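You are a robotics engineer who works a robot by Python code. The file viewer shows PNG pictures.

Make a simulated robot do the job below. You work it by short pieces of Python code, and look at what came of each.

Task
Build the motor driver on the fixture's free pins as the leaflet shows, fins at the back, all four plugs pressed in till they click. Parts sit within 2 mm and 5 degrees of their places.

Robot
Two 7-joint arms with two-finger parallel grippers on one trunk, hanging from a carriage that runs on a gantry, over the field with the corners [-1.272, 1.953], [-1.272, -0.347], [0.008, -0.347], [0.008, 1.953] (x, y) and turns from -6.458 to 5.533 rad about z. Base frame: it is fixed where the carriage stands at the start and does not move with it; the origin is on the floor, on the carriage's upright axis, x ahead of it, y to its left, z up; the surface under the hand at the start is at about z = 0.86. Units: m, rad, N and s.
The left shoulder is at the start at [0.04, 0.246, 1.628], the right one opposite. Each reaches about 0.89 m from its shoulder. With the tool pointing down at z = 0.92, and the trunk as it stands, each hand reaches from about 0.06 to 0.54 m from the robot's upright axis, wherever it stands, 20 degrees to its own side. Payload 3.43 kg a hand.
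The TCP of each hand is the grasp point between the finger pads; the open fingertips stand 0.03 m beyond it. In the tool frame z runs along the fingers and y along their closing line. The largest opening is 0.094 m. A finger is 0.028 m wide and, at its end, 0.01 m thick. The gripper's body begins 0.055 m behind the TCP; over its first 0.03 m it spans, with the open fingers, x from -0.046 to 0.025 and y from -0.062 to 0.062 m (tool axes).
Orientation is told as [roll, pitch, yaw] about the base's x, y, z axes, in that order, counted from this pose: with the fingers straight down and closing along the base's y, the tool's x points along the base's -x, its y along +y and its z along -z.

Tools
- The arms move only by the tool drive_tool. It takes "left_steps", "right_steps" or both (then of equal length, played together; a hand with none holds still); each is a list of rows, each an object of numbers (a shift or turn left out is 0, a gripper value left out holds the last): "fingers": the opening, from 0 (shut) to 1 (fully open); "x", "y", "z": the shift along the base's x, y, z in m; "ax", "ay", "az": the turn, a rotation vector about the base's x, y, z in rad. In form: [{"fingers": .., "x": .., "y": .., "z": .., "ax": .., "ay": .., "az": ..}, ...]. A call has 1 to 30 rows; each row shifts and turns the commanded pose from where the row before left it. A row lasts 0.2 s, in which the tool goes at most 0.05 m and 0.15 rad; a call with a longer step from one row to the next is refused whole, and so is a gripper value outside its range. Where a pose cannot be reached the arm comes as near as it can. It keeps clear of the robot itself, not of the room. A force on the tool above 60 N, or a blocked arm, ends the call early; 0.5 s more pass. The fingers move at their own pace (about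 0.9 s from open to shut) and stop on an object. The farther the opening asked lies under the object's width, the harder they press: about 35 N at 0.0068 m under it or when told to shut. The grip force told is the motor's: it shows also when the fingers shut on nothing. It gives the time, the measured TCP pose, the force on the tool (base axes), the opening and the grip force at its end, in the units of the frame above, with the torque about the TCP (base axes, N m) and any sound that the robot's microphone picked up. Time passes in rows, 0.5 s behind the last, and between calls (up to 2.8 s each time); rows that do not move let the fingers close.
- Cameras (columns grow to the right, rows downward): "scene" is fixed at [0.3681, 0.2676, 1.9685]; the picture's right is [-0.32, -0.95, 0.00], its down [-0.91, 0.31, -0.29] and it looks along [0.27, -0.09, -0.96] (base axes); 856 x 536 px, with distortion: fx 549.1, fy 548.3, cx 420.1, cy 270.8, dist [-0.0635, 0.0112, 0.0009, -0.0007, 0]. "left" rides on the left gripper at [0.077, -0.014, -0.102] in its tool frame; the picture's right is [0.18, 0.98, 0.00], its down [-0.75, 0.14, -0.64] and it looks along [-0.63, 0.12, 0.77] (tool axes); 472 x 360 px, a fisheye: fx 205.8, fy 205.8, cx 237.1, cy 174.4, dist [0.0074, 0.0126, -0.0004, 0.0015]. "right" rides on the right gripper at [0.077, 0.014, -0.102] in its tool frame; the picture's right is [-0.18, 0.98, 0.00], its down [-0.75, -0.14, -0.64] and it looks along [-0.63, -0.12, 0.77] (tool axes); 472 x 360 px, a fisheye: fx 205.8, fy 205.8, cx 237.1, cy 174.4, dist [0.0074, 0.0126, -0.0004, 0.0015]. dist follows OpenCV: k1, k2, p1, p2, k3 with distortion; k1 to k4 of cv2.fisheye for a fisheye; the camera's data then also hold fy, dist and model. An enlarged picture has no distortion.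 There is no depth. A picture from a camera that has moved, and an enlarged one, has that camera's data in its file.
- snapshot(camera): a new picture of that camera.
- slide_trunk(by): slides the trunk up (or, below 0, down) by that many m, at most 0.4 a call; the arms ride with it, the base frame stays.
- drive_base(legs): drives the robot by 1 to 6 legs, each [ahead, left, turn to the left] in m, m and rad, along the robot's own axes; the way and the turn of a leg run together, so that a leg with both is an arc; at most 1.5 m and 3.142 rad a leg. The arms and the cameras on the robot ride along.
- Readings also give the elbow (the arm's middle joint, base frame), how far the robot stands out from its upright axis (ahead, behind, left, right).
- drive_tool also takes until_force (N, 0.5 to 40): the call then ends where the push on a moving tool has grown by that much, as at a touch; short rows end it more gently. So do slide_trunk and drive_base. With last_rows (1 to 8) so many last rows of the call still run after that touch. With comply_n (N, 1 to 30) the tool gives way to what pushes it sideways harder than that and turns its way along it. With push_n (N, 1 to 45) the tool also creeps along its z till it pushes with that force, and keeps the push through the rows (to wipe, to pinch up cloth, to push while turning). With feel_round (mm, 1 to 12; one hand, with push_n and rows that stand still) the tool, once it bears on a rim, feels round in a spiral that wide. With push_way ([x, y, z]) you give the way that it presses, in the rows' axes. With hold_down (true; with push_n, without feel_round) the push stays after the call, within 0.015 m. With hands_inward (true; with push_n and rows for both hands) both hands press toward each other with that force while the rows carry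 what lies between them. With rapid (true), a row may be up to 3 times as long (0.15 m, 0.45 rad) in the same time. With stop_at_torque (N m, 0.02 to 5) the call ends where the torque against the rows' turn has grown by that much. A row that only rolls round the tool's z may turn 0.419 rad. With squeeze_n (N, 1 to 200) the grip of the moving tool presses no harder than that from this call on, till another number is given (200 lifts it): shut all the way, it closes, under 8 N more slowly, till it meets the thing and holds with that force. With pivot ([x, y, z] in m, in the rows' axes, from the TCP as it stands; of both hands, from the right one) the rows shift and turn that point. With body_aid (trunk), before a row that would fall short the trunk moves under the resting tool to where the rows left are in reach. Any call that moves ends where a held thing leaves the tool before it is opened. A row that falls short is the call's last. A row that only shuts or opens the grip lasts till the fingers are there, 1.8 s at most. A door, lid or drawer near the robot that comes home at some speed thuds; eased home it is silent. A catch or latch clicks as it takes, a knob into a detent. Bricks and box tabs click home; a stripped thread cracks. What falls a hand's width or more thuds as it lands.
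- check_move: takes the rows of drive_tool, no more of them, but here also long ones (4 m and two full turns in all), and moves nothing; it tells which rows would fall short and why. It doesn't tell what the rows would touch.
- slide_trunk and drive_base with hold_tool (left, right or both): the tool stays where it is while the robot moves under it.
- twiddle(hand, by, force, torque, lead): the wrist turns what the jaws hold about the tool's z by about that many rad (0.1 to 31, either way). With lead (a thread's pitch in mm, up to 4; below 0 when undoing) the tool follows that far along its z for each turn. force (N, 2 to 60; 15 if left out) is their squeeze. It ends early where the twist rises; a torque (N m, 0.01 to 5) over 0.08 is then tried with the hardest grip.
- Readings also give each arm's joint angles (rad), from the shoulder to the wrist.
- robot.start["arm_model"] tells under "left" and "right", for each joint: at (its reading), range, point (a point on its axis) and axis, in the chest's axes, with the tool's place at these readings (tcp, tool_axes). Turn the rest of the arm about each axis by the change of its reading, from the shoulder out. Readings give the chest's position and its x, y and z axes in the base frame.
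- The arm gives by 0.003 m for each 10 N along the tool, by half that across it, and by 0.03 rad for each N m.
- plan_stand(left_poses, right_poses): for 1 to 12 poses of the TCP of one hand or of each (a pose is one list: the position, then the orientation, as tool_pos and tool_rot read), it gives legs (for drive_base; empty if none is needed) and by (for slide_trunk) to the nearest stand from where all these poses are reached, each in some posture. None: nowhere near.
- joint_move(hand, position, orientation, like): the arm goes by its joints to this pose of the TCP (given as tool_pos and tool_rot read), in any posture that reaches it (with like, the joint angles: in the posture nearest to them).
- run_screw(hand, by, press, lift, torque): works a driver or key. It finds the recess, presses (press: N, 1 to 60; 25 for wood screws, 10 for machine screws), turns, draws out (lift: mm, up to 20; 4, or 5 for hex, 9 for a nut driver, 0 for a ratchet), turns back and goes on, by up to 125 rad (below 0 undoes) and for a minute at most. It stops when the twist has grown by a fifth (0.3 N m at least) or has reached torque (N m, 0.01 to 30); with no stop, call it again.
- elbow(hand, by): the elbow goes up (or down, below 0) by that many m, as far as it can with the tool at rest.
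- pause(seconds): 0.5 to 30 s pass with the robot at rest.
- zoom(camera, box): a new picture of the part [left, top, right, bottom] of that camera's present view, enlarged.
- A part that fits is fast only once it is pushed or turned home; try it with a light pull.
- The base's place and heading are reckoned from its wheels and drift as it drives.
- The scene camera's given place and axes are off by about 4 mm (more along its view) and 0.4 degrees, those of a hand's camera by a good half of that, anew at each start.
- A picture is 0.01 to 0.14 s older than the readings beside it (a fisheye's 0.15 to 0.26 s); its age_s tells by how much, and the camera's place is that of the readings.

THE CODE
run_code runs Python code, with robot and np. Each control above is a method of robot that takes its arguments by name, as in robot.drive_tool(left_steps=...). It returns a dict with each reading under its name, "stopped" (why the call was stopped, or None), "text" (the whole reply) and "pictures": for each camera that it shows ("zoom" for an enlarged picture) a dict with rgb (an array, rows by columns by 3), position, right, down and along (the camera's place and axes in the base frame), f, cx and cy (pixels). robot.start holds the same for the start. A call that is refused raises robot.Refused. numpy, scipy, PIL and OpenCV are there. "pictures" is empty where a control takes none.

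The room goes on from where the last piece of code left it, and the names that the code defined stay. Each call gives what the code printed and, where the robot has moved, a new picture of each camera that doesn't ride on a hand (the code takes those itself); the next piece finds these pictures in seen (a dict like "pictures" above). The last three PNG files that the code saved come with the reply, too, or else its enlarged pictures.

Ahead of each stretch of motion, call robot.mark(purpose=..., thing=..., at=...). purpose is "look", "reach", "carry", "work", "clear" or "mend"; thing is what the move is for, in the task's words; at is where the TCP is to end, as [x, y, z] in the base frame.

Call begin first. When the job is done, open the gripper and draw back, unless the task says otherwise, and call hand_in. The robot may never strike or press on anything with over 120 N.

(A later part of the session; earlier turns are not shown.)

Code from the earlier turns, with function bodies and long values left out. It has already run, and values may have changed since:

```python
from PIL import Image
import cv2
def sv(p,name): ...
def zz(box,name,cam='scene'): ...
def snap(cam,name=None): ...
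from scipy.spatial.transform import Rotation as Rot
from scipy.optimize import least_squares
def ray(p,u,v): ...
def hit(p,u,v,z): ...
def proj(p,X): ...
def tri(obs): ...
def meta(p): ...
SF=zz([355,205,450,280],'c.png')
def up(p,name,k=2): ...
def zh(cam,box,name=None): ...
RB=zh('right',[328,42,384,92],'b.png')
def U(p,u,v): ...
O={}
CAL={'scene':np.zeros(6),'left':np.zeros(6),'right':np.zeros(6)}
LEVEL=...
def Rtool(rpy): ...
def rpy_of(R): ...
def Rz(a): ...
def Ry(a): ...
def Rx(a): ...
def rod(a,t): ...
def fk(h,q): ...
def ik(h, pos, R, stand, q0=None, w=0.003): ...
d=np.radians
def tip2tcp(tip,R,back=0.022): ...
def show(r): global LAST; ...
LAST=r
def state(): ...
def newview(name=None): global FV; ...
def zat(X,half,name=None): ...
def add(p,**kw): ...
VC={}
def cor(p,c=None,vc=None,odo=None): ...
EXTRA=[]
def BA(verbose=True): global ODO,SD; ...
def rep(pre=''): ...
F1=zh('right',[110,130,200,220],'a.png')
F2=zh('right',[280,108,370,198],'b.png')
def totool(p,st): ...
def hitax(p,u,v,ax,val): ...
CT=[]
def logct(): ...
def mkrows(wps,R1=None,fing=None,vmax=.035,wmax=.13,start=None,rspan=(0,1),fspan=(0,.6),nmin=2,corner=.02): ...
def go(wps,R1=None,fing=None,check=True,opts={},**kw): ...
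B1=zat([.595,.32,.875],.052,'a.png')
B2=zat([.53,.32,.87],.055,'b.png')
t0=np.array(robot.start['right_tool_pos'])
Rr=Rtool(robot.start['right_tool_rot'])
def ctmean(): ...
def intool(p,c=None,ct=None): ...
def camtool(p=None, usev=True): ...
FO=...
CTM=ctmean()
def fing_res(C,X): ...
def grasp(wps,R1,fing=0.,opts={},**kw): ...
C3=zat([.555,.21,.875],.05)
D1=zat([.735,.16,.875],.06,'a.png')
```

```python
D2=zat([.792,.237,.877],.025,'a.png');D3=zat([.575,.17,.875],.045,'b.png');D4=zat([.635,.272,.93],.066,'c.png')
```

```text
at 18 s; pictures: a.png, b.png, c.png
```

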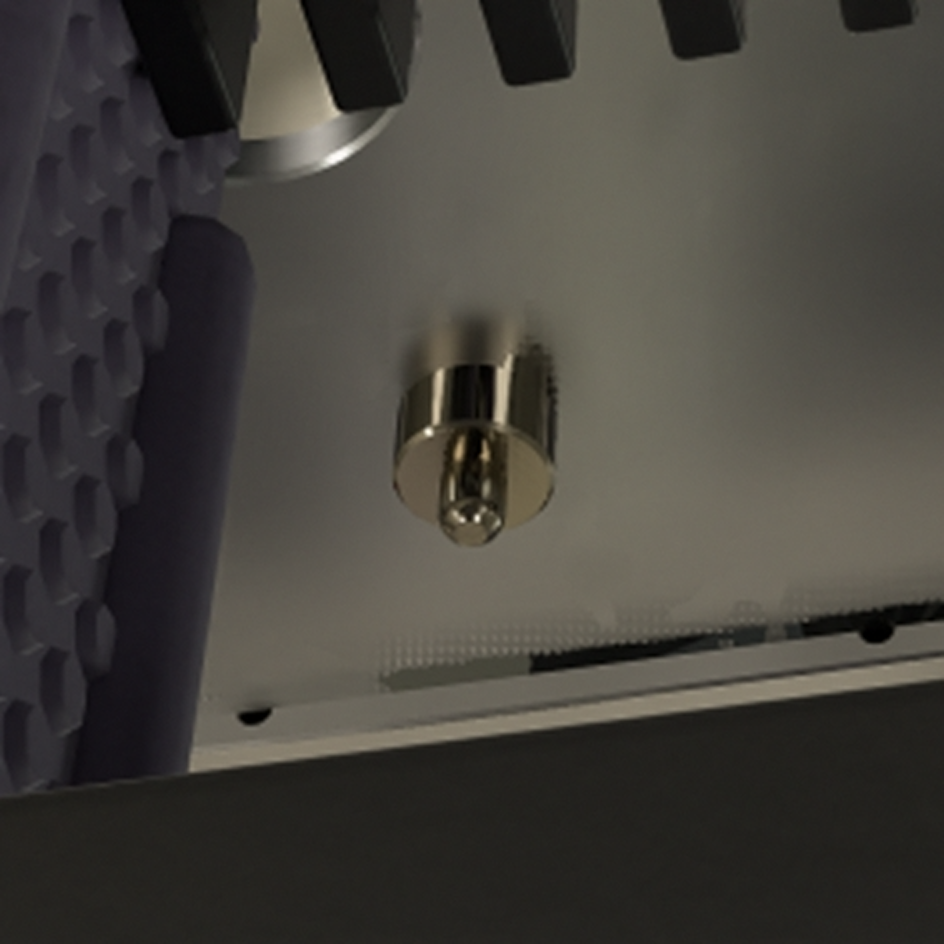

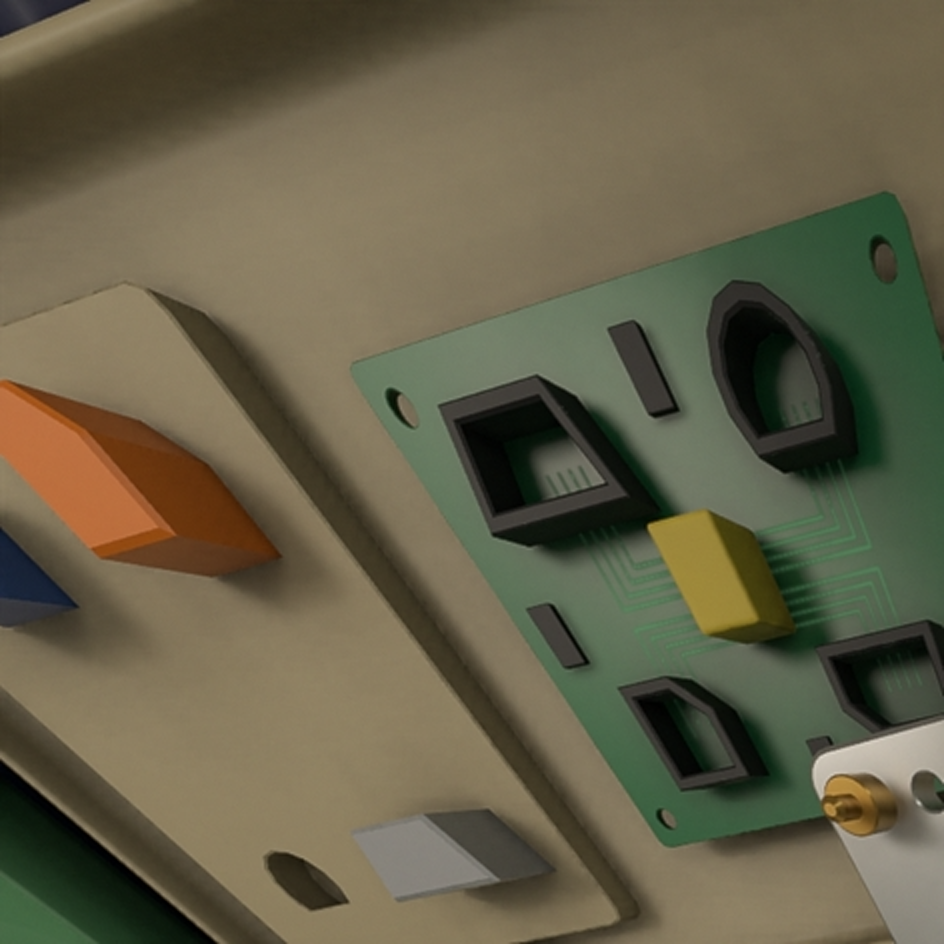

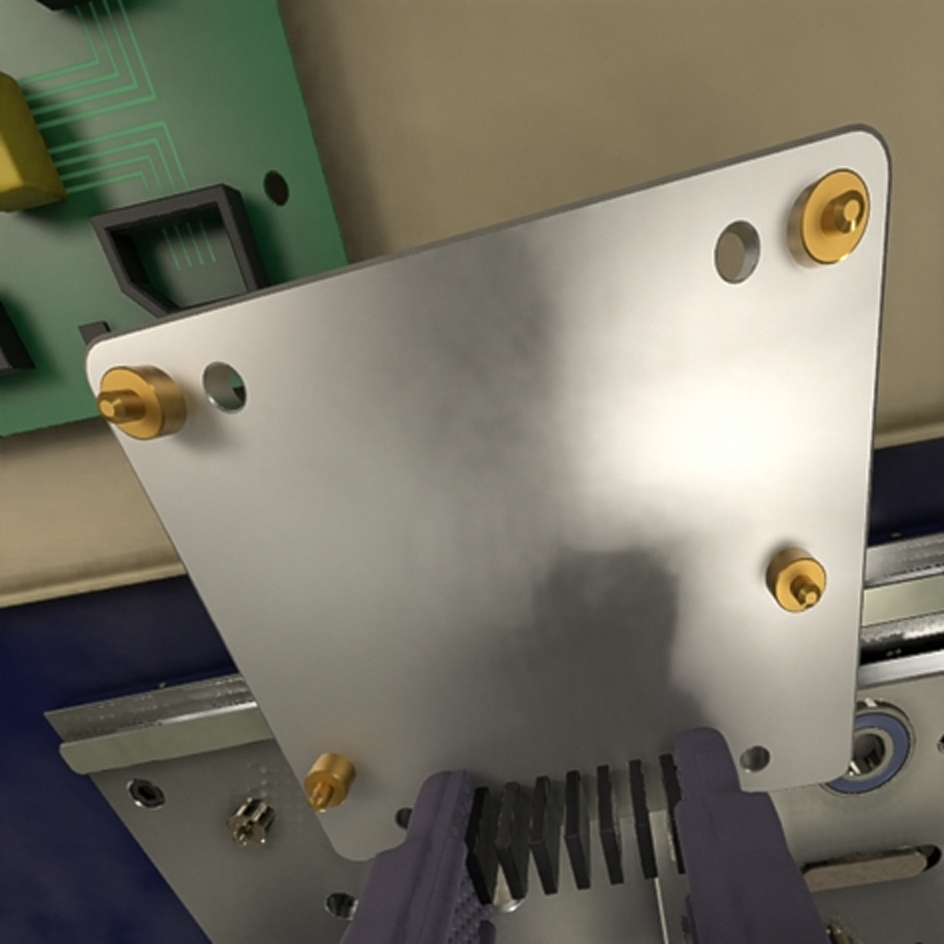

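```python
def crops(items,name,half=30,k=7,cols=2):
    # items: (picture,u,v) in the picture's own pixels; red cross at (u,v)
    out=[]
    for p,u,v in items:
        n=2*half*k;M=np.array([[k,0,n/2-k*u],[0,k,n/2-k*v]],float)
        im=cv2.warpAffine(p['rgb'],M,(n,n),flags=cv2.INTER_CUBIC);im=(255*(im/255.)**.7).astype(np.uint8).copy();c=n//2
        cv2.drawMarker(im,(c,c),(255,0,0),cv2.MARKER_CROSS,14,1);out.append(im)
    while len(out)%cols: out.append(np.zeros_like(out[0]))
    Image.fromarray(np.vstack([np.hstack(out[i:i+cols]) for i in range(0,len(out),cols)])).save(name)
crops([(SF,179.5,212),(SF,438,130),(SF,264.5,465),(SF,527,380)],'a.png')
```

```text
at 18 s; pictures: a.png
```

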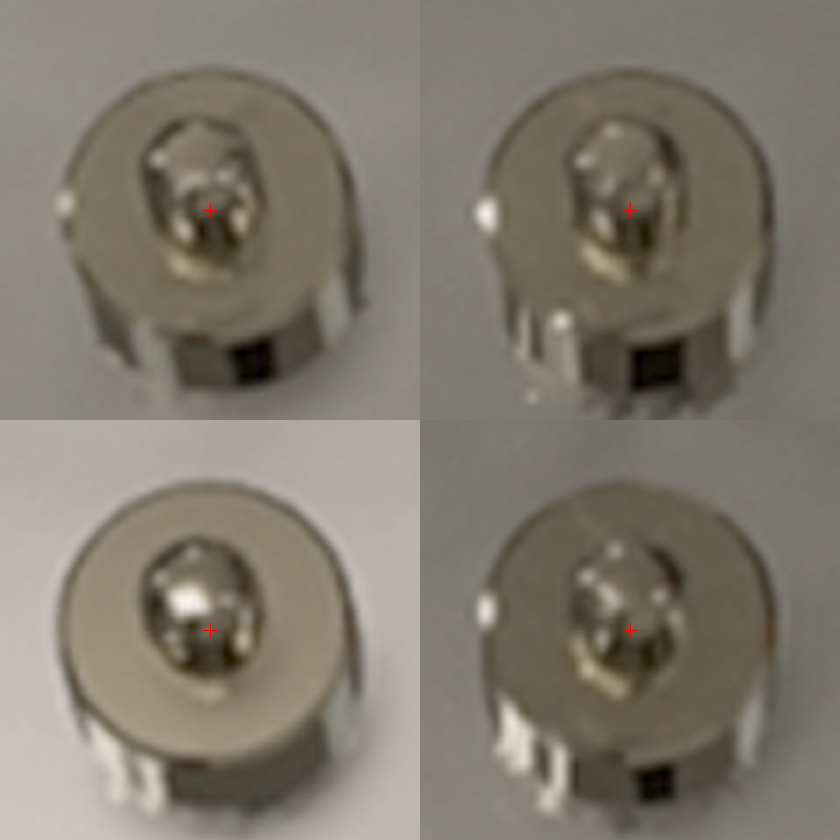

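```python
O['pBL'][0]=(SF,179.2,211.0);O['pFL'][0]=(SF,263.9,463.6);O['pFR'][0]=(SF,526.6,378.6)
add(SF,fScrewB=(521,82),ptBL=(178.2,203.5),ptFR=(526.2,372.3))
add(D1,pFR=(411,343),fScrewF=(166,256),fScrewB=(529,783),fMid=(646,531),ptFR=(399,370))
add(D2,pBL=(474,478),ptBL=(471,529))
add(C3,bFL=(647,317),bFR=(69,456),bML=(806,610),bBR=(440,783),sgBR=(186,585),sgBL=(352,550),swBR=(510,512),swBL=(604,494),soBL=(532,771),sbBL=(799,721),sbFL=(750,637))
add(D3,bFL=(883,259),bFR=(402,408),bBR=(667,819),sgBR=(493,535),sgBL=(629,495),soBL=(749,774));add(D4,bML=(276,188))
LEVEL[3].append('fScrewB')
CTM=ctmean();P=BA();rep('f');rep('p');rep('h');rep('b')
P['pBR']=hit(cor(SF),437.9,129.3,P['pBL'][2]);print(P['pBR'])
def pnp(obs,model,T0=None,level=False):
    # obs: list of (picture,name,(U,V)); returns R,t with X=R@(m-c)+t
    c=np.mean(list(model.values()),0);qs={id(p):cor(p) for p,_,_ in obs}
    def f(x):
        R=Rot.from_rotvec(x[3:]).as_matrix()
        r=np.concatenate([proj(qs[id(p)],R@(model[k]-c)+x[:3])-(U(p,*uv)[1:] if p['cam']!='scene' else uv) for p,k,uv in obs])
        return np.r_[r,x[3:5]*(1e4 if level else 0)]
    s=least_squares(f,np.r_[c if T0 is None else T0,0,0,0],x_scale=.001);R=Rot.from_rotvec(s.x[3:]).as_matrix()
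    print('pnp rms',np.sqrt(np.mean(s.fun**2)),'rot deg',np.degrees(s.x[3:]))
    return {k:R@(m-c)+s.x[:3] for k,m in model.items()}
def kabsch(A,B):
    A=np.array(A);B=np.array(B);R=Rot.align_vectors(B-B.mean(0),A-A.mean(0))[0].as_matrix();t=B.mean(0)-R@A.mean(0)
    print('kabsch res mm',np.round(np.linalg.norm(A@R.T+t-B,axis=1)*1000,2),'rot deg',np.degrees(Rot.from_matrix(R).as_rotvec()));return R,t
HM={k:P[k].copy() for k in P if k[0]=='h' or k.startswith('tip') or k.startswith('fin')}
HOBS=[(D4,'hFR',(224,387)),(D4,'hFL',(737.5,252)),(D4,'hBL',(755,759)),(D4,'tipFR',(106,407)),(D4,'tipFL',(851,212)),(D4,'tipML',(811,597)),(D1,'tipBR',(581,288))]
H=pnp(HOBS,HM,[.65,.27,.94])
Rk,tk=kabsch([H['h'+k] for k in ('FL','FR','BL','BR')],[P['p'+k] for k in ('FL','FR','BL','BR')])
ct,cR=camtool();print(ct,rpy_of(cR));print('goal (plate top at collar height)',Rk@ct+tk,rpy_of(Rk@cR))
```

```text
scene [ 1.8592  0.8151 -1.5381] [0.1871 0.0745 0.0477]
left [-2.0604  0.1258  3.1464] [-0.2135  0.2335  0.0989]
right [ 0.9691 -3.5758 -4.9171] [-0.1482  0.082   0.0891]
odo [-0.0011  0.0006 -0.0002]
view -1 [ 0.06 -0.05 -0.06  0.28 -0.16  0.06]
view 0 [-0.07  0.05 -0.03 -0.38  0.13  0.09]
view 1 [ 0.39 -0.39  1.33  0.86 -2.92 -0.76]
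view 2 [-1.01  0.05 -0.07  0.16  0.36 -0.37]
view 3 [ 0.77  0.91 -0.28  0.39 -0.11  0.65]
view 4 [-0.29 -0.23 -0.14 -0.28  1.41  0.24]
rms 0.9839695460668839
sd right cam [0.459  0.5191 1.1448 1.7158 1.7369 1.8537]
finRF [0.5977 0.297  0.898 ] [0.15 0.32 0.03 0.12 0.09]
finRB [0.611  0.2964 0.898 ] [0.18 0.04 0.21 0.28 0.08]
finLF [0.5991 0.3388 0.898 ] [0.15 0.06 0.15]
finLB [0.6125 0.3383 0.898 ] [0.1  0.09 0.02]
fScrewF [0.6912 0.1266 0.8713] [0.25 0.15 0.13]
fSmallF [0.7074 0.1973 0.8714] [0.08 0.08]
fSmallB [0.7918 0.1973 0.8714] [0.1 0.1]
fMid [0.7492 0.1704 0.8714] [0.17 0.13 0.05]
fBig [0.7491 0.2272 0.8714] [0.02 0.02]
fScrewB [0.7996 0.1264 0.8715] [0. 0.]
pFR [0.7077 0.156  0.8773] [0.11 0.29 0.39]
pFL [0.7079 0.2371 0.8774] [0.1 0.1]
pBL [0.7911 0.2367 0.8774] [0.13 0.22 0.23]
pockR [0.5886 0.0075 0.8709] [0.12 0.12]
pockL [0.5894 0.0223 0.8699] [0.29 0.1  0.25]
ptBL [0.7913 0.2366 0.8829] [0.02 0.02]
ptFR [0.7082 0.1561 0.8824] [0.03 0.03]
hBL [0.605  0.3582 0.872 ] [0.27 0.16 0.12]
hBR [0.6022 0.2772 0.872 ] [0.21 0.22 0.32 0.14 0.32 0.09]
hFL [0.5223 0.3608 0.8719] [0.26 0.11 0.1  0.18 0.12]
hFR [0.5195 0.2801 0.872 ] [0.18 0.12 0.1  0.02]
bBR [0.5899 0.1341 0.8724] [0.13 0.08 0.07 0.17 0.13]
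bFR [0.5219 0.1364 0.8724] [0.09 0.05 0.13 0.07 0.15]
bFL [0.5254 0.2402 0.8726] [0.21 0.2  0.25 0.06 0.16]
bML [0.5713 0.2347 0.8727] [0.18 0.21 0.17 0.16 0.08 0.02]
blFL [0.5124 0.0303 0.8891] [0.7  0.42 0.32]
blBL [0.5283 0.0293 0.8891] [0.17 0.05 0.19]
blFR [0.5116 0.0042 0.8896] [0.26 0.14 0.16]
[0.7908 0.1558 0.8774]
pnp rms 0.19992677247363808 rot deg [-0.2616  0.5314  2.0278]
kabsch res mm [0.3  0.18 0.21 0.21] rot deg [ 0.3397 -0.5729 -0.2994]
[0.6853 0.2739 0.9641] [ 0.0009 -0.0012 -0.0056]
goal (plate top at collar height) [0.793  0.1965 0.9104] [ 0.007  -0.0112 -0.0109]
at 18 s; pictures: none, as the robot has not moved
```

```python
robot.mark(purpose='carry',thing='finned heat sink plate',at=[0.793,0.1965,0.917])
go([[.793,.1965,.955],[.793,.1965,.928]],Rtool([.005,-.009,-.011]),vmax=.022,start=camtool())
newview('c.png');logct();print(CT[-1][0],camtool()[0],rpy_of(camtool()[1]))
E1=zat([.708,.237,.885],.018,'a.png');E2=zat([.70,.143,.88],.028,'b.png')
```

```text
stopped stopped in row 9 (right hand): the held thing left the tool; the commanded pose is now the measured one t 20.1
  right_tool_pos [0.792, 0.1962, 0.9482]
  right_tool_rot [0.0, -0.006, -0.013]
  right_ft_force [0.7, 0.0, -0.5]
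  right_wrist_torque [-0.01, 0.01, 0.01]
  right_gripper_width 0.0122
  right_grasp_force 0.0
  right_joint angles [0.387, 0.468, 0.864, 0.871, 0.176, -1.463, 0.183]
  chest position [0.0038, 0.0402, 1.4682]
[ 0.0747  0.014  -0.102 ] [0.7923 0.1967 0.9477] [-0.0005 -0.0049 -0.0151]
at 20 s; pictures: scene, c.png, a.png, b.png
```

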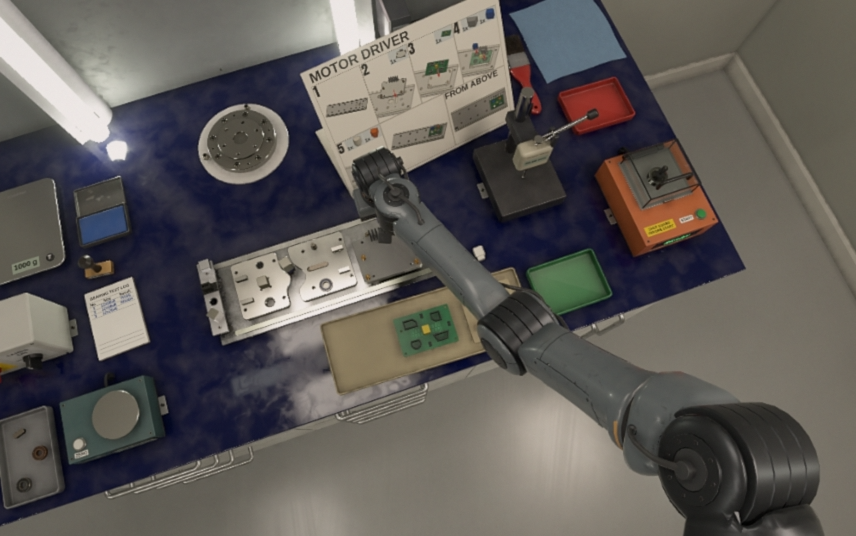

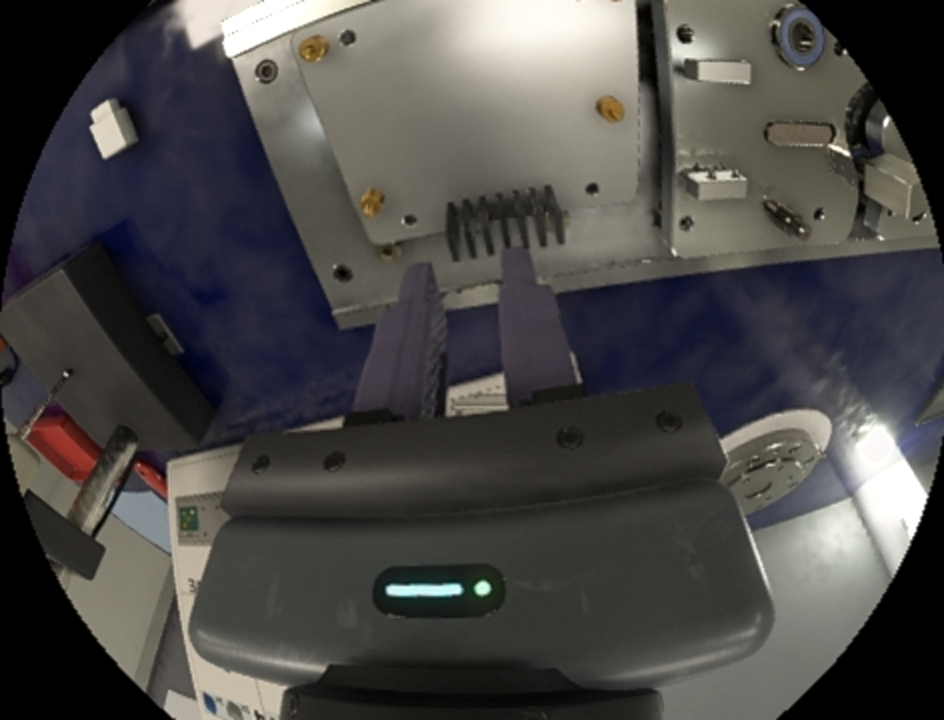

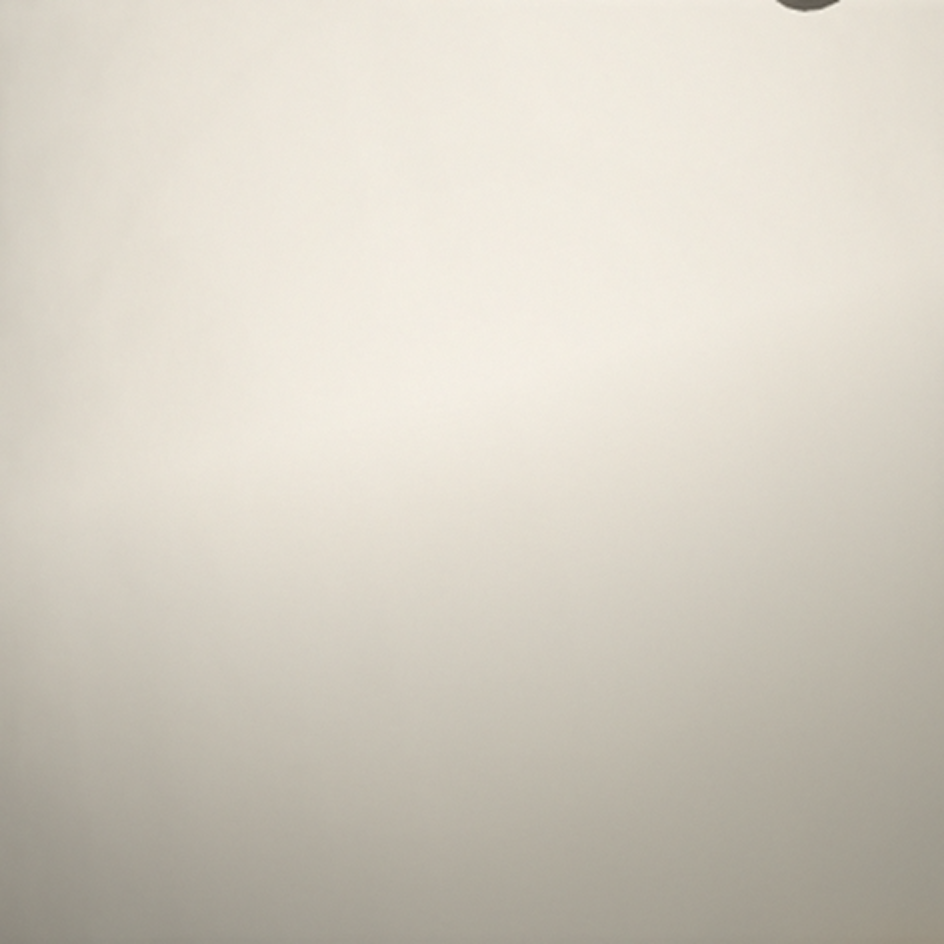

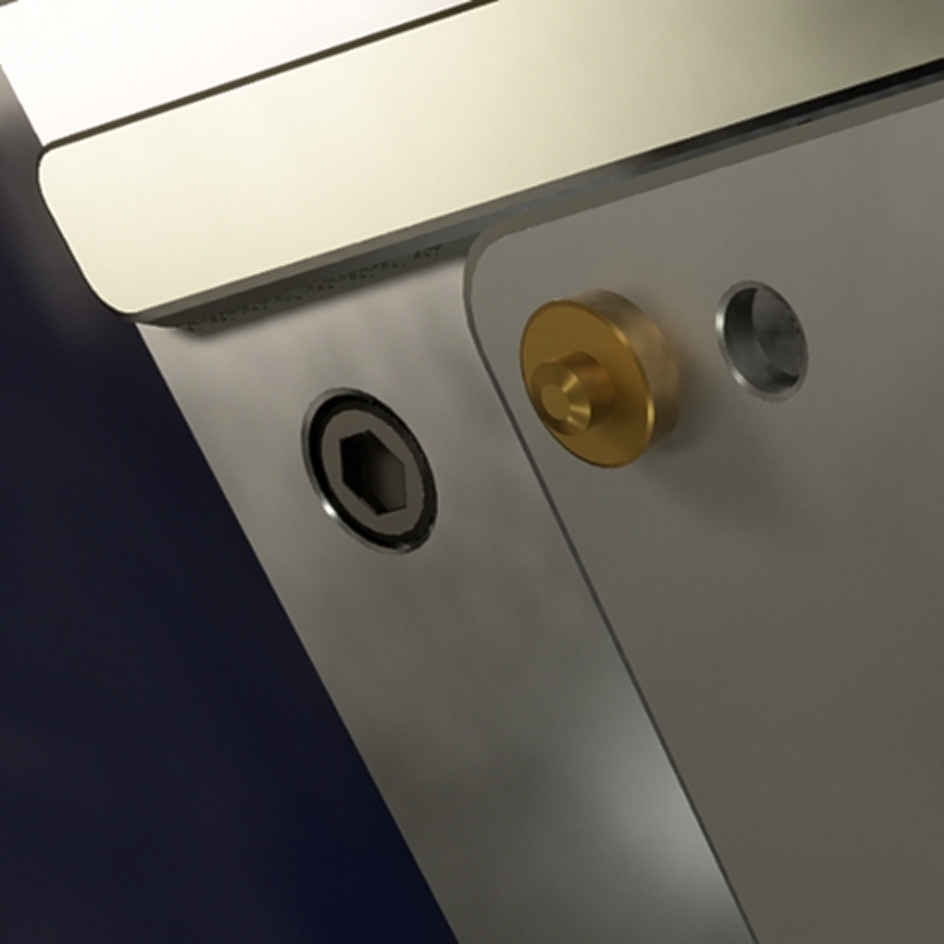

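```python
print(LAST['text'])
newview();logct()
E3=zat([.765,.19,.888],.066,'a.png');E4=zat([.71,.19,.888],.066,'b.png')
SE=zz([350,205,450,295],'c.png');SE['cam']='scene'
```

```text
time_s: 20.1
left_tool_pos: [-0.3087, 0.6223, 1.0515]
left_tool_rot: [0.001, 0.0, 1.296]
left_ft_force: [0.3, -0.1, -0.9]
left_wrist_torque: [0.0, -0.01, 0.01]
left_gripper_width: 0.0942
left_grasp_force: 0.0
left_joint angles: [0.274, 0.3, 0.138, 1.529, 0.738, -1.943, -0.923]
left_elbow: [-0.291, 0.2846, 1.1686]
right_tool_pos: [0.792, 0.1962, 0.9482]
right_tool_rot: [0.0, -0.006, -0.013]
right_ft_force: [0.7, 0.0, -0.5]
right_wrist_torque: [-0.01, 0.01, 0.01]
right_gripper_width: 0.0122
right_grasp_force: 0.0
right_joint angles: [0.387, 0.468, 0.864, 0.871, 0.176, -1.463, 0.183]
right_elbow: [0.4515, 0.0892, 1.2075]
right joints allow a turn about the tool's z of: [4.887, -4.712]
trunk travel left (down, up): [-0.621, 0.16]
robot x, y, heading: [0.0, 0.0419, 1.291]
stands out: [0.531, 0.094, 0.52, 0.768]
chest position: [0.0038, 0.0402, 1.4682]
chest axes: [[0.2707, 0.9627, 0.0], [-0.9627, 0.2707, 0.0], [0.0, 0.0, 1.0]]
stopped in row 9 (right hand): the held thing left the tool; the commanded pose is now the measured one
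at 20 s; pictures: a.png, b.png, c.png
```

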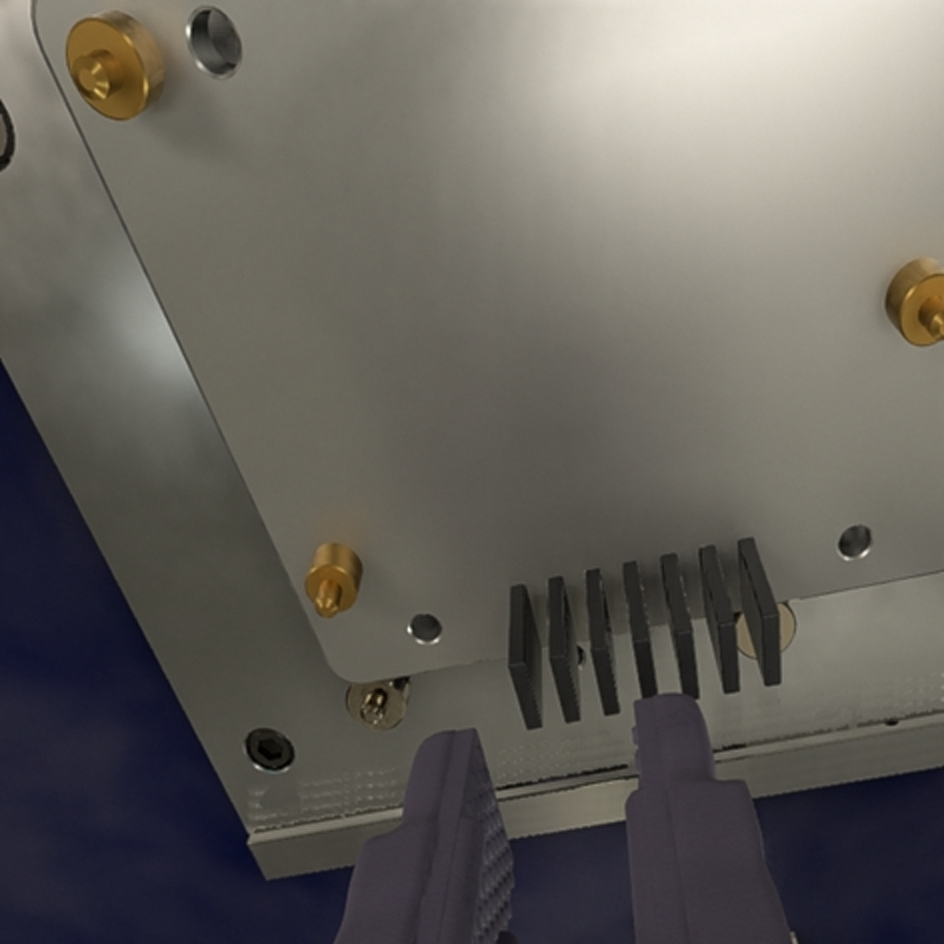

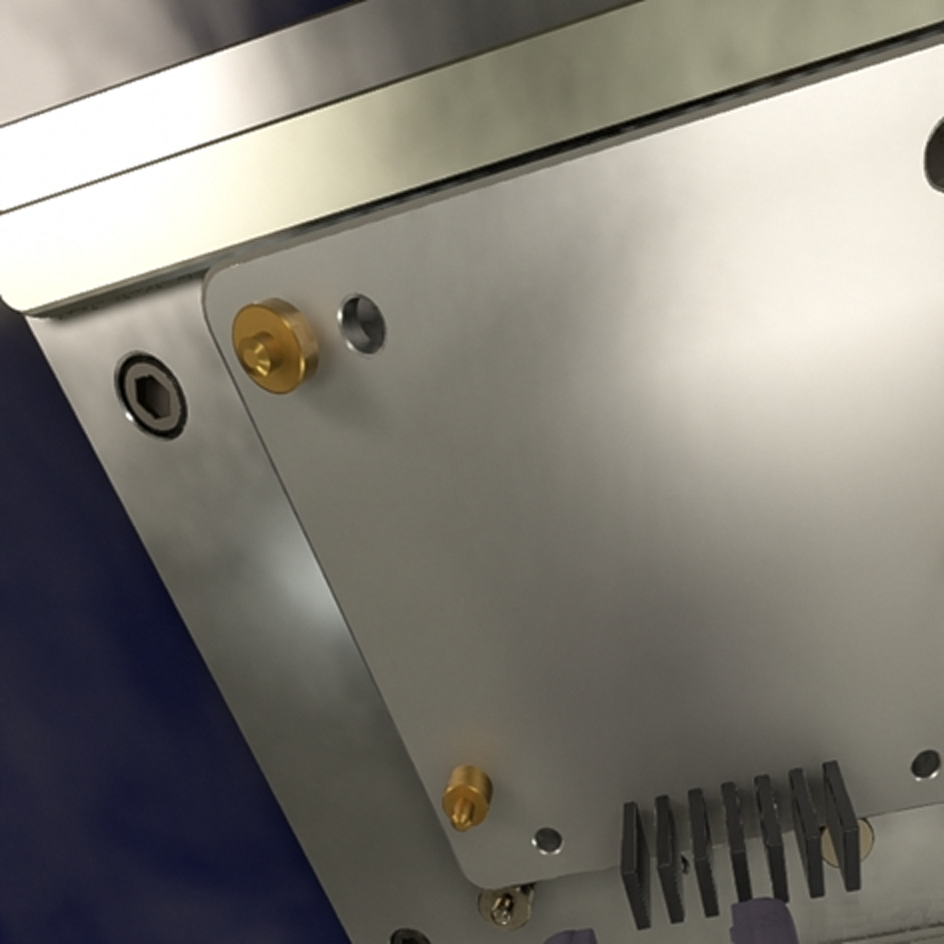

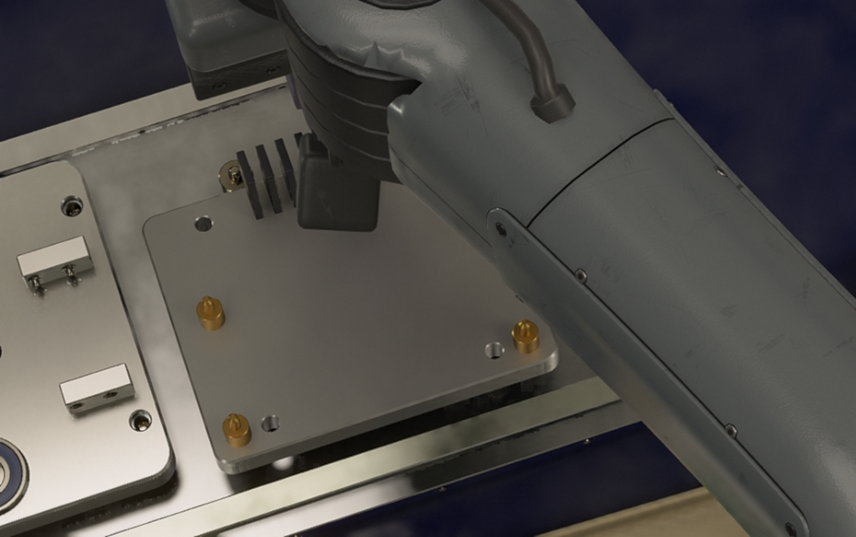

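```python
E2['view']=E3['view']
add(E2,fScrewF=(370,471));add(E3,fScrewB=(269.5,750),pBR=(377,704));add(SF,pBR=(437.9,129.3))
LEVEL[4].append('pBR')
CTM=ctmean();P=BA(False);rep('p')
HM={k:P[k].copy() for k in P if k[0]=='h' or k.startswith('tip') or k.startswith('fin')}
H=pnp([(E3,'hFR',(214,41)),(E3,'hBR',(425,629)),(E3,'hBL',(855.5,542)),(E3,'tipFR',(88,79)),(E3,'tipBR',(325,610)),(E3,'finRF',(517,667)),(E3,'finRB',(534,727)),(E3,'finLF',(769,617)),(E3,'finLB',(772,683)),(SE,'hBL',(203.5,223)),(SE,'hFL',(270.5,423.5)),(SE,'hFR',(494,350.5))],HM,[.75,.2,.89])
for k,v in H.items(): print(k,v)
Rk,tk=kabsch(list(HM.values()),list(H.values()))
fc=np.mean([HM[k] for k in HM if k.startswith('fin')],0);print(fc)
v=HM['hBL']+HM['hBR']-HM['hFL']-HM['hFR'];yawH=np.arctan2(v[1],v[0]);print(np.degrees(yawH))
g=Rk@np.r_[fc[:2],HM['hBL'][2]+.0325]+tk;Rg=Rk@Rtool([0,0,yawH]);print(g,rpy_of(Rg),camtool()[0])
```

```text
scene [ 1.2512 -0.2628 -0.0811] [0.1086 0.1108 0.0439]
left [-2.7184 -0.1117  3.3977] [-0.1852  0.2054  0.0962]
right [ 0.9018 -3.3615 -4.9417] [-0.0953  0.0565  0.0806]
odo [-0.0011  0.0011 -0.0001]
rms 0.9858426498659433
sd right cam [0.4408 0.5129 1.1343 1.6436 1.5452 1.5782]
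pFR [0.7071 0.1561 0.8774] [0.09 0.31 0.39]
pFL [0.7074 0.2371 0.8775] [0.09 0.09]
pBL [0.7903 0.2366 0.8775] [0.14 0.2  0.22]
pockR [0.5882 0.0078 0.8712] [0.13 0.13]
pockL [0.5889 0.0225 0.8703] [0.3  0.11 0.25]
ptBL [0.7905 0.2365 0.883 ] [0.02 0.02]
ptFR [0.7076 0.1562 0.8825] [0.04 0.04]
pBR [0.7899 0.1559 0.8775] [0.11 0.11]
pnp rms 0.5153325213134501 rot deg [0.2701 9.4594 1.7557]
hBL [0.7746 0.2528 0.8826]
hBR [0.7743 0.1719 0.8825]
hFL [0.6931 0.2529 0.8962]
hFR [0.6928 0.1722 0.8961]
finRF [0.7735 0.1914 0.909 ]
finRB [0.7867 0.1912 0.9068]
finLF [0.7737 0.2332 0.909 ]
finLB [0.7868 0.2331 0.9069]
tipFR [0.6945 0.1607 0.9111]
tipFL [0.6949 0.2643 0.911 ]
tipML [0.7401 0.2603 0.9037]
tipBR [0.7616 0.1605 0.8999]
kabsch res mm [0. 0. 0. 0. 0. 0. 0. 0. 0. 0. 0. 0.] rot deg [0.2701 9.4594 1.7557]
[0.6047 0.3175 0.8983]
-1.9290533488045285
[0.7813 0.2122 0.9144] [ 0.0017  0.1651 -0.0028] [0.7926 0.1966 0.9483]
at 20 s; pictures: none, as the robot has not moved
```

```python
robot.mark(purpose='mend',thing='finned heat sink plate',at=[float(a) for a in g])
Rg=Rtool([0.001,.165,-.003])
r=go([g-.036*Rg[:,2]],Rg,.68,nmin=5,start=camtool())
if r and r['stopped'] is None and r['right_gripper_width']>.06:
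    newview();logct()
    r=grasp([g],Rg,vmax=.011)
newview('c.png');logct();print(camtool()[0],rpy_of(camtool()[1]))
G1=zat([.73,.212,.89],.07,'a.png')
```

```text
stopped None t 21.7
  right_tool_pos [0.7849, 0.2112, 0.9491]
  right_tool_rot [0.0, 0.164, -0.005]
  right_ft_force [0.7, -1.0, 0.5]
  right_wrist_torque [0.03, -0.01, -0.01]
  right_gripper_width 0.064
  right_grasp_force 0.0
  right_joint angles [0.524, 0.569, 0.843, 0.614, 0.143, -1.518, 0.192]
  chest position [0.0036, 0.0401, 1.4682]
stopped None t 24.2
  right_tool_pos [0.7829, 0.2167, 0.9144]
  right_tool_rot [0.004, 0.164, 0.007]
  right_ft_force [-0.1, 4.8, -0.6]
  right_wrist_torque [-0.18, -0.15, -0.04]
  right_gripper_width 0.0448
  right_grasp_force 34.6
  right_joint angles [0.642, 0.672, 0.789, 0.251, 0.077, -1.299, 0.241]
  chest position [0.0038, 0.0407, 1.4682]
[0.7827 0.2167 0.9151] [0.0039 0.1651 0.004 ]
at 24 s; pictures: scene, c.png, a.png
```

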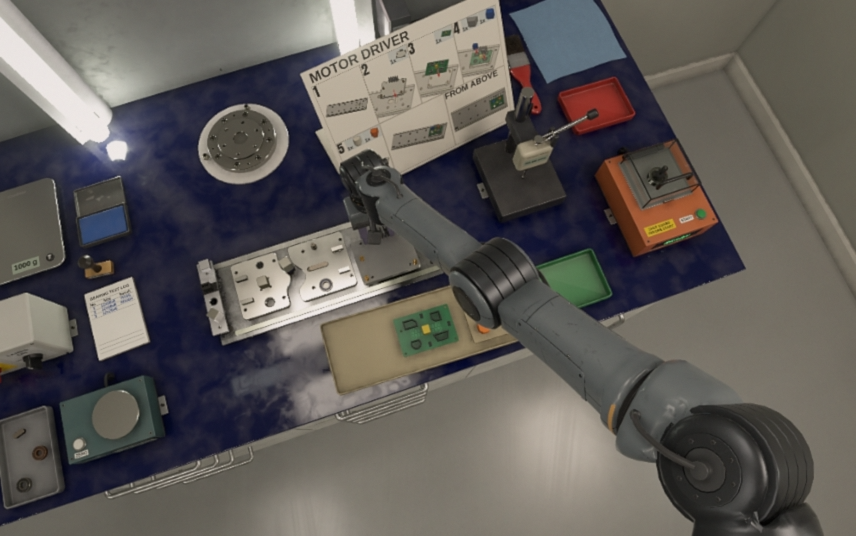

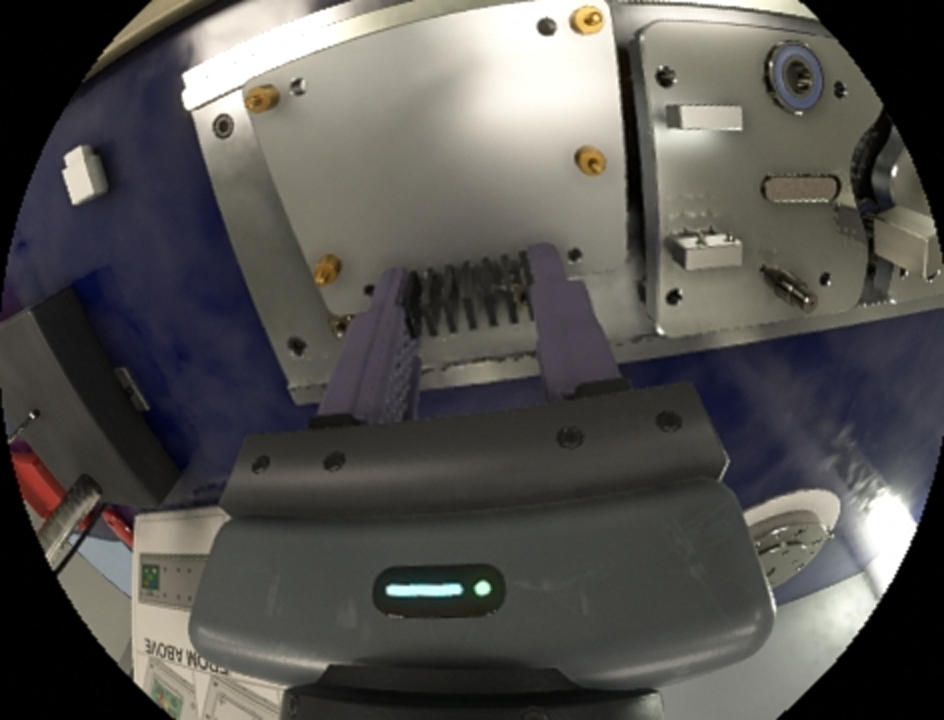

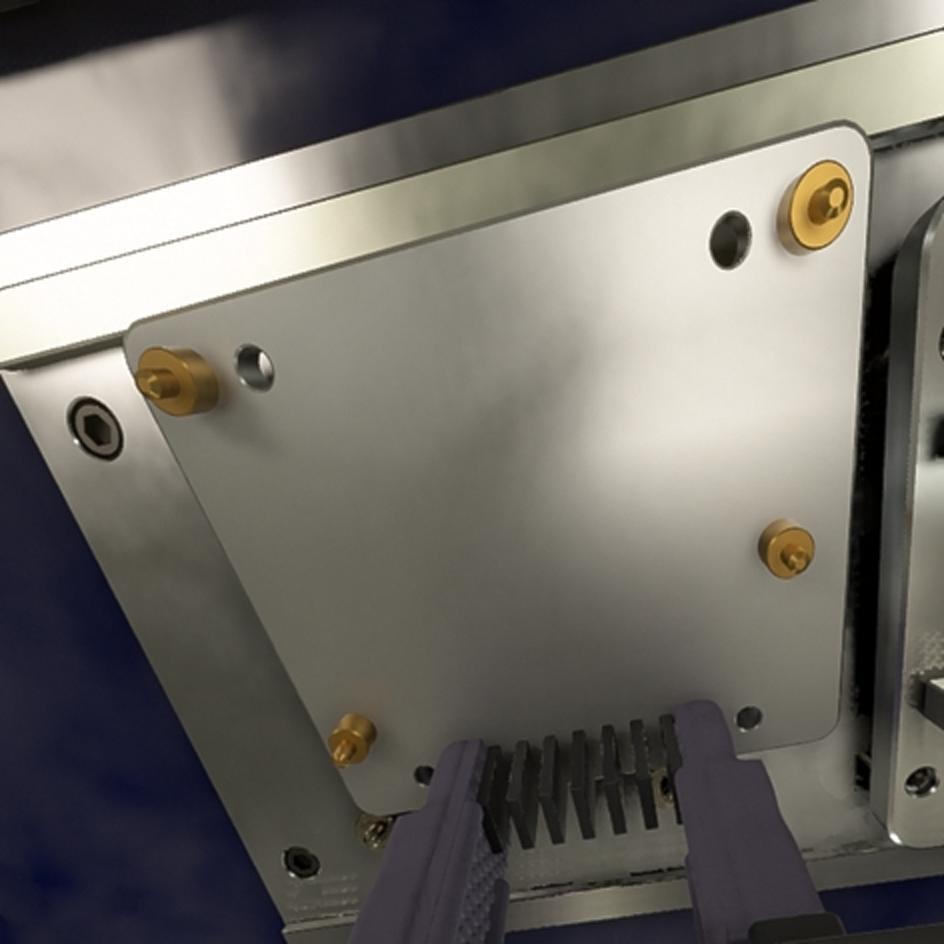

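```python
add(G1,fScrewF=(95,429),fScrewB=(301,863))
CTM=ctmean();P=BA(False)
HM={k:P[k].copy() for k in HM}
GOBS=[(G1,'hFR',(254,367)),(G1,'hFL',(730.5,239)),(G1,'hBL',(749,718)),(G1,'tipFR',(146,382)),(G1,'tipFL',(837,198)),(G1,'tipML',(799,564)),(G1,'tipBR',(340,759))]
H=pnp(GOBS,HM,[.75,.2,.89])
Rk,tk=kabsch([H['h'+k] for k in ('FL','FR','BL','BR')],[P['p'+k] for k in ('FL','FR','BL','BR')])
ct,cR=camtool();goal=Rk@ct+tk;gR=Rk@cR;print(ct,rpy_of(cR));print('goal',goal,rpy_of(gR))
if abs(goal[0]-.792)<.005 and abs(goal[1]-.196)<.003:
    robot.mark(purpose='carry',thing='finned heat sink plate',at=[float(goal[0]),float(goal[1]),0.92])
    go([[ct[0]-.001,ct[1]-.001,.937],[goal[0],goal[1]+.002,.934]],gR,vmax=.007,start=(ct,cR),rspan=(.15,.8),corner=.006)
    newview('c.png');logct();print(camtool()[0],rpy_of(camtool()[1]))
    G2=zat([.74,.19,.90],.07,'a.png');SG=zz([350,200,450,290],'b.png');SG['cam']='scene'
```

```text
scene [ 1.0003 -0.2476  0.5316] [0.091  0.1334 0.0515]
left [-3.1371 -0.1959  3.3126] [-0.1744  0.1823  0.0944]
right [ 0.8573 -3.3401 -5.3011] [-0.0905  0.0334  0.0771]
odo [-0.0012  0.0015 -0.0001]
rms 0.984121247470569
sd right cam [0.4454 0.5099 1.1298 1.6163 1.4974 1.5299]
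pnp rms 0.3556245364330005 rot deg [0.7415 9.902  2.4788]
kabsch res mm [0.25 0.14 0.19 0.11] rot deg [-0.5152 -9.9373 -0.7863]
[0.7834 0.2168 0.915 ] [0.004  0.1647 0.0043]
goal [0.7943 0.1966 0.9117] [-0.0045 -0.0088 -0.0101]
stopped None t 26.3
  right_tool_pos [0.7939, 0.1945, 0.9328]
  right_tool_rot [-0.007, -0.006, -0.013]
  right_ft_force [0.2, 0.7, -2.9]
  right_wrist_torque [0.02, -0.15, -0.02]
  right_gripper_width 0.0446
  right_grasp_force 34.7
  right_joint angles [0.403, 0.482, 0.866, 0.798, 0.185, -1.408, 0.166]
  chest position [0.0035, 0.0402, 1.4682]
[0.7933 0.1941 0.9327] [-0.0064 -0.0053 -0.0123]
at 26 s; pictures: scene, c.png, a.png, b.png
```

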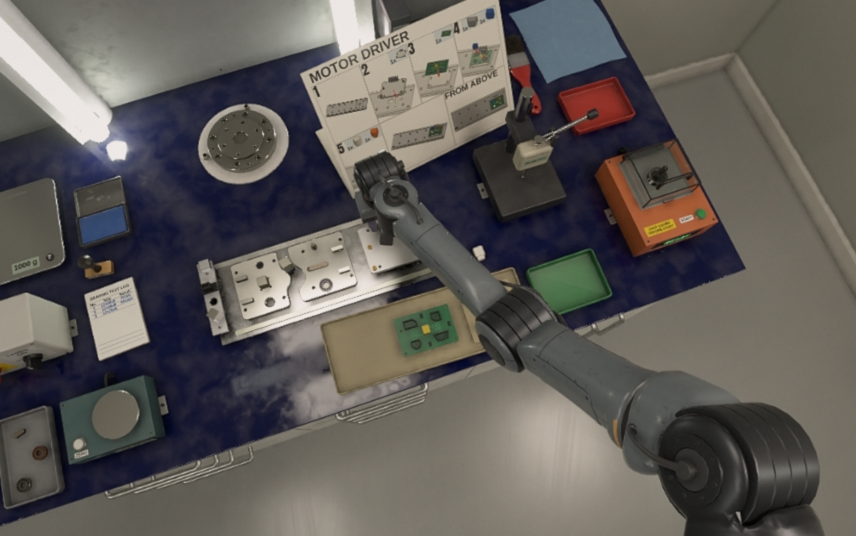

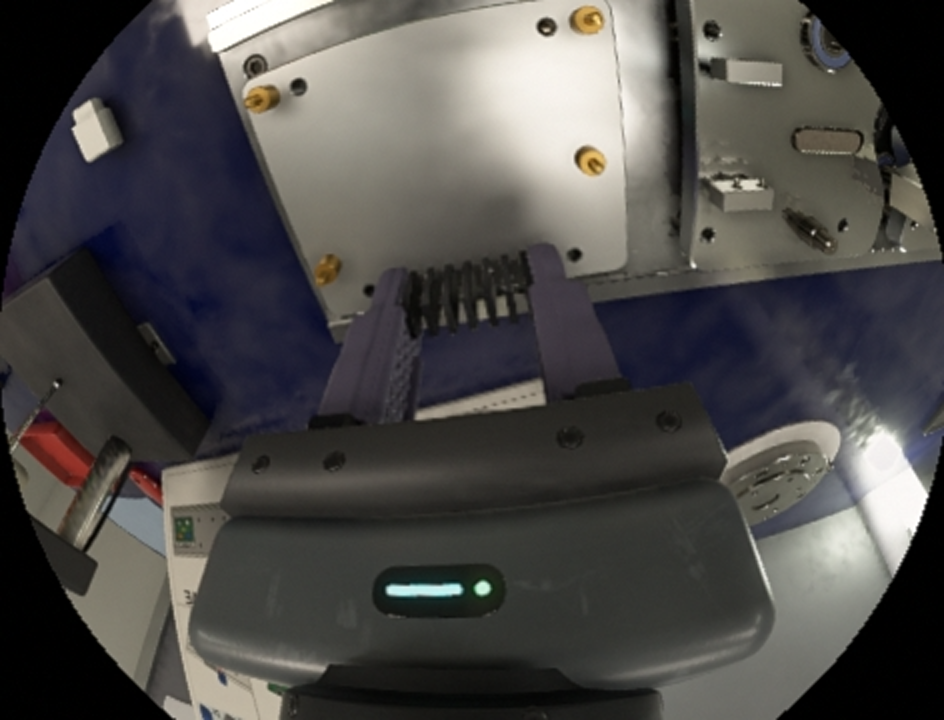

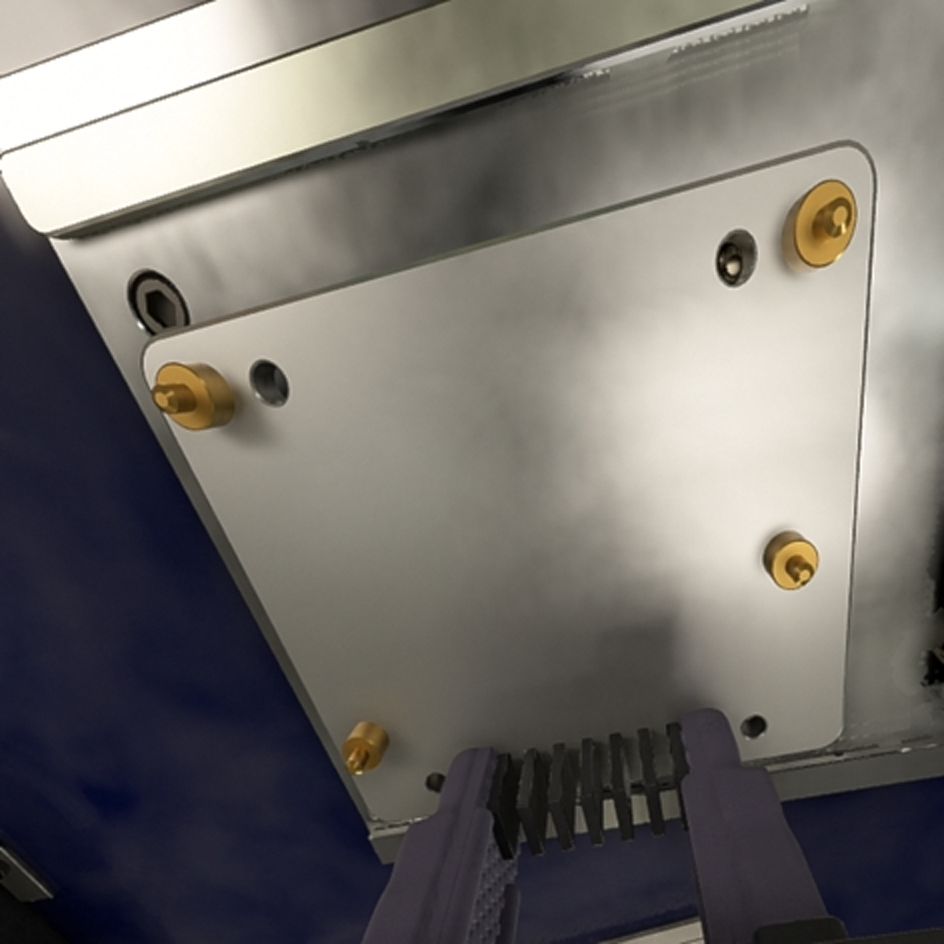

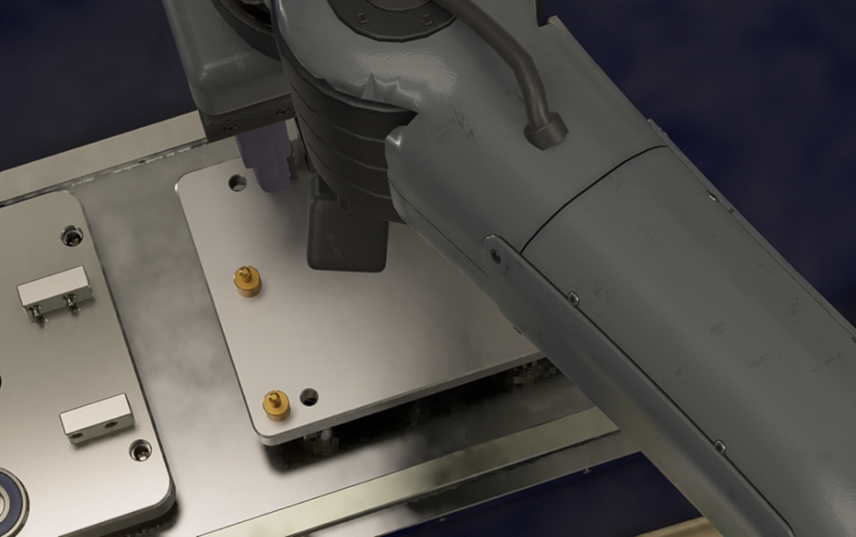

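```python
G3=zat([.708,.235,.897],.012,'a.png')
add(G2,fScrewF=(158,305))
CTM=ctmean();P=BA(False);HM={k:P[k].copy() for k in HM}
GOBS=[(G2,'hFR',(269,383)),(G2,'hFL',(736.5,258)),(G2,'hBL',(754,727)),(G2,'tipFR',(161,398)),(G2,'tipFL',(841,217)),(G2,'tipML',(803,575)),(G2,'tipBR',(353,767)),(SG,'hBL',(237.5,182.5)),(SG,'hFL',(309.5,397))]
H=pnp(GOBS,HM,[.75,.2,.89])
for k in ('FL','FR','BL','BR'): print(k,H['h'+k],(P['p'+k]-H['h'+k])*1000)
print('pin FL via hole',hit(cor(G2),*U(G2,733,265)[1:],.883),P['pFL'],proj(cor(G3),np.r_[P['pFL'][:2],.883])*2+.5)
print(VC[FV['view']]*1000)
```

```text
scene [ 0.764  -0.2133  1.4081] [0.0859 0.14   0.0612]
left [-3.4875 -0.2496  3.7052] [-0.1733  0.1718  0.0977]
right [ 0.962  -3.3175 -5.092 ] [-0.0889  0.0183  0.0801]
odo [-0.0013  0.0018 -0.0001]
rms 0.9825382344539375
sd right cam [0.4407 0.5061 1.1175 1.6124 1.4724 1.4908]
pnp rms 0.4405328459508186 rot deg [-0.5304  0.0201  1.6204]
FL [0.7068 0.2343 0.8989] [ -0.1865   2.7565 -20.7892]
FR [0.7063 0.1538 0.8997] [  0.0747   2.4826 -21.7423]
BL [0.7893 0.2339 0.8989] [  0.1782   2.6452 -20.8357]
BR [0.7887 0.1532 0.8996] [  0.2116   2.7674 -21.5965]
pin FL via hole [0.7069 0.2363 0.883 ] [0.7066 0.2371 0.8781] [437.8183 443.3099]
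[ 0.6543 -0.0815 -0.0209 -0.0722 -0.4808  0.2476]
at 26 s; pictures: a.png
```

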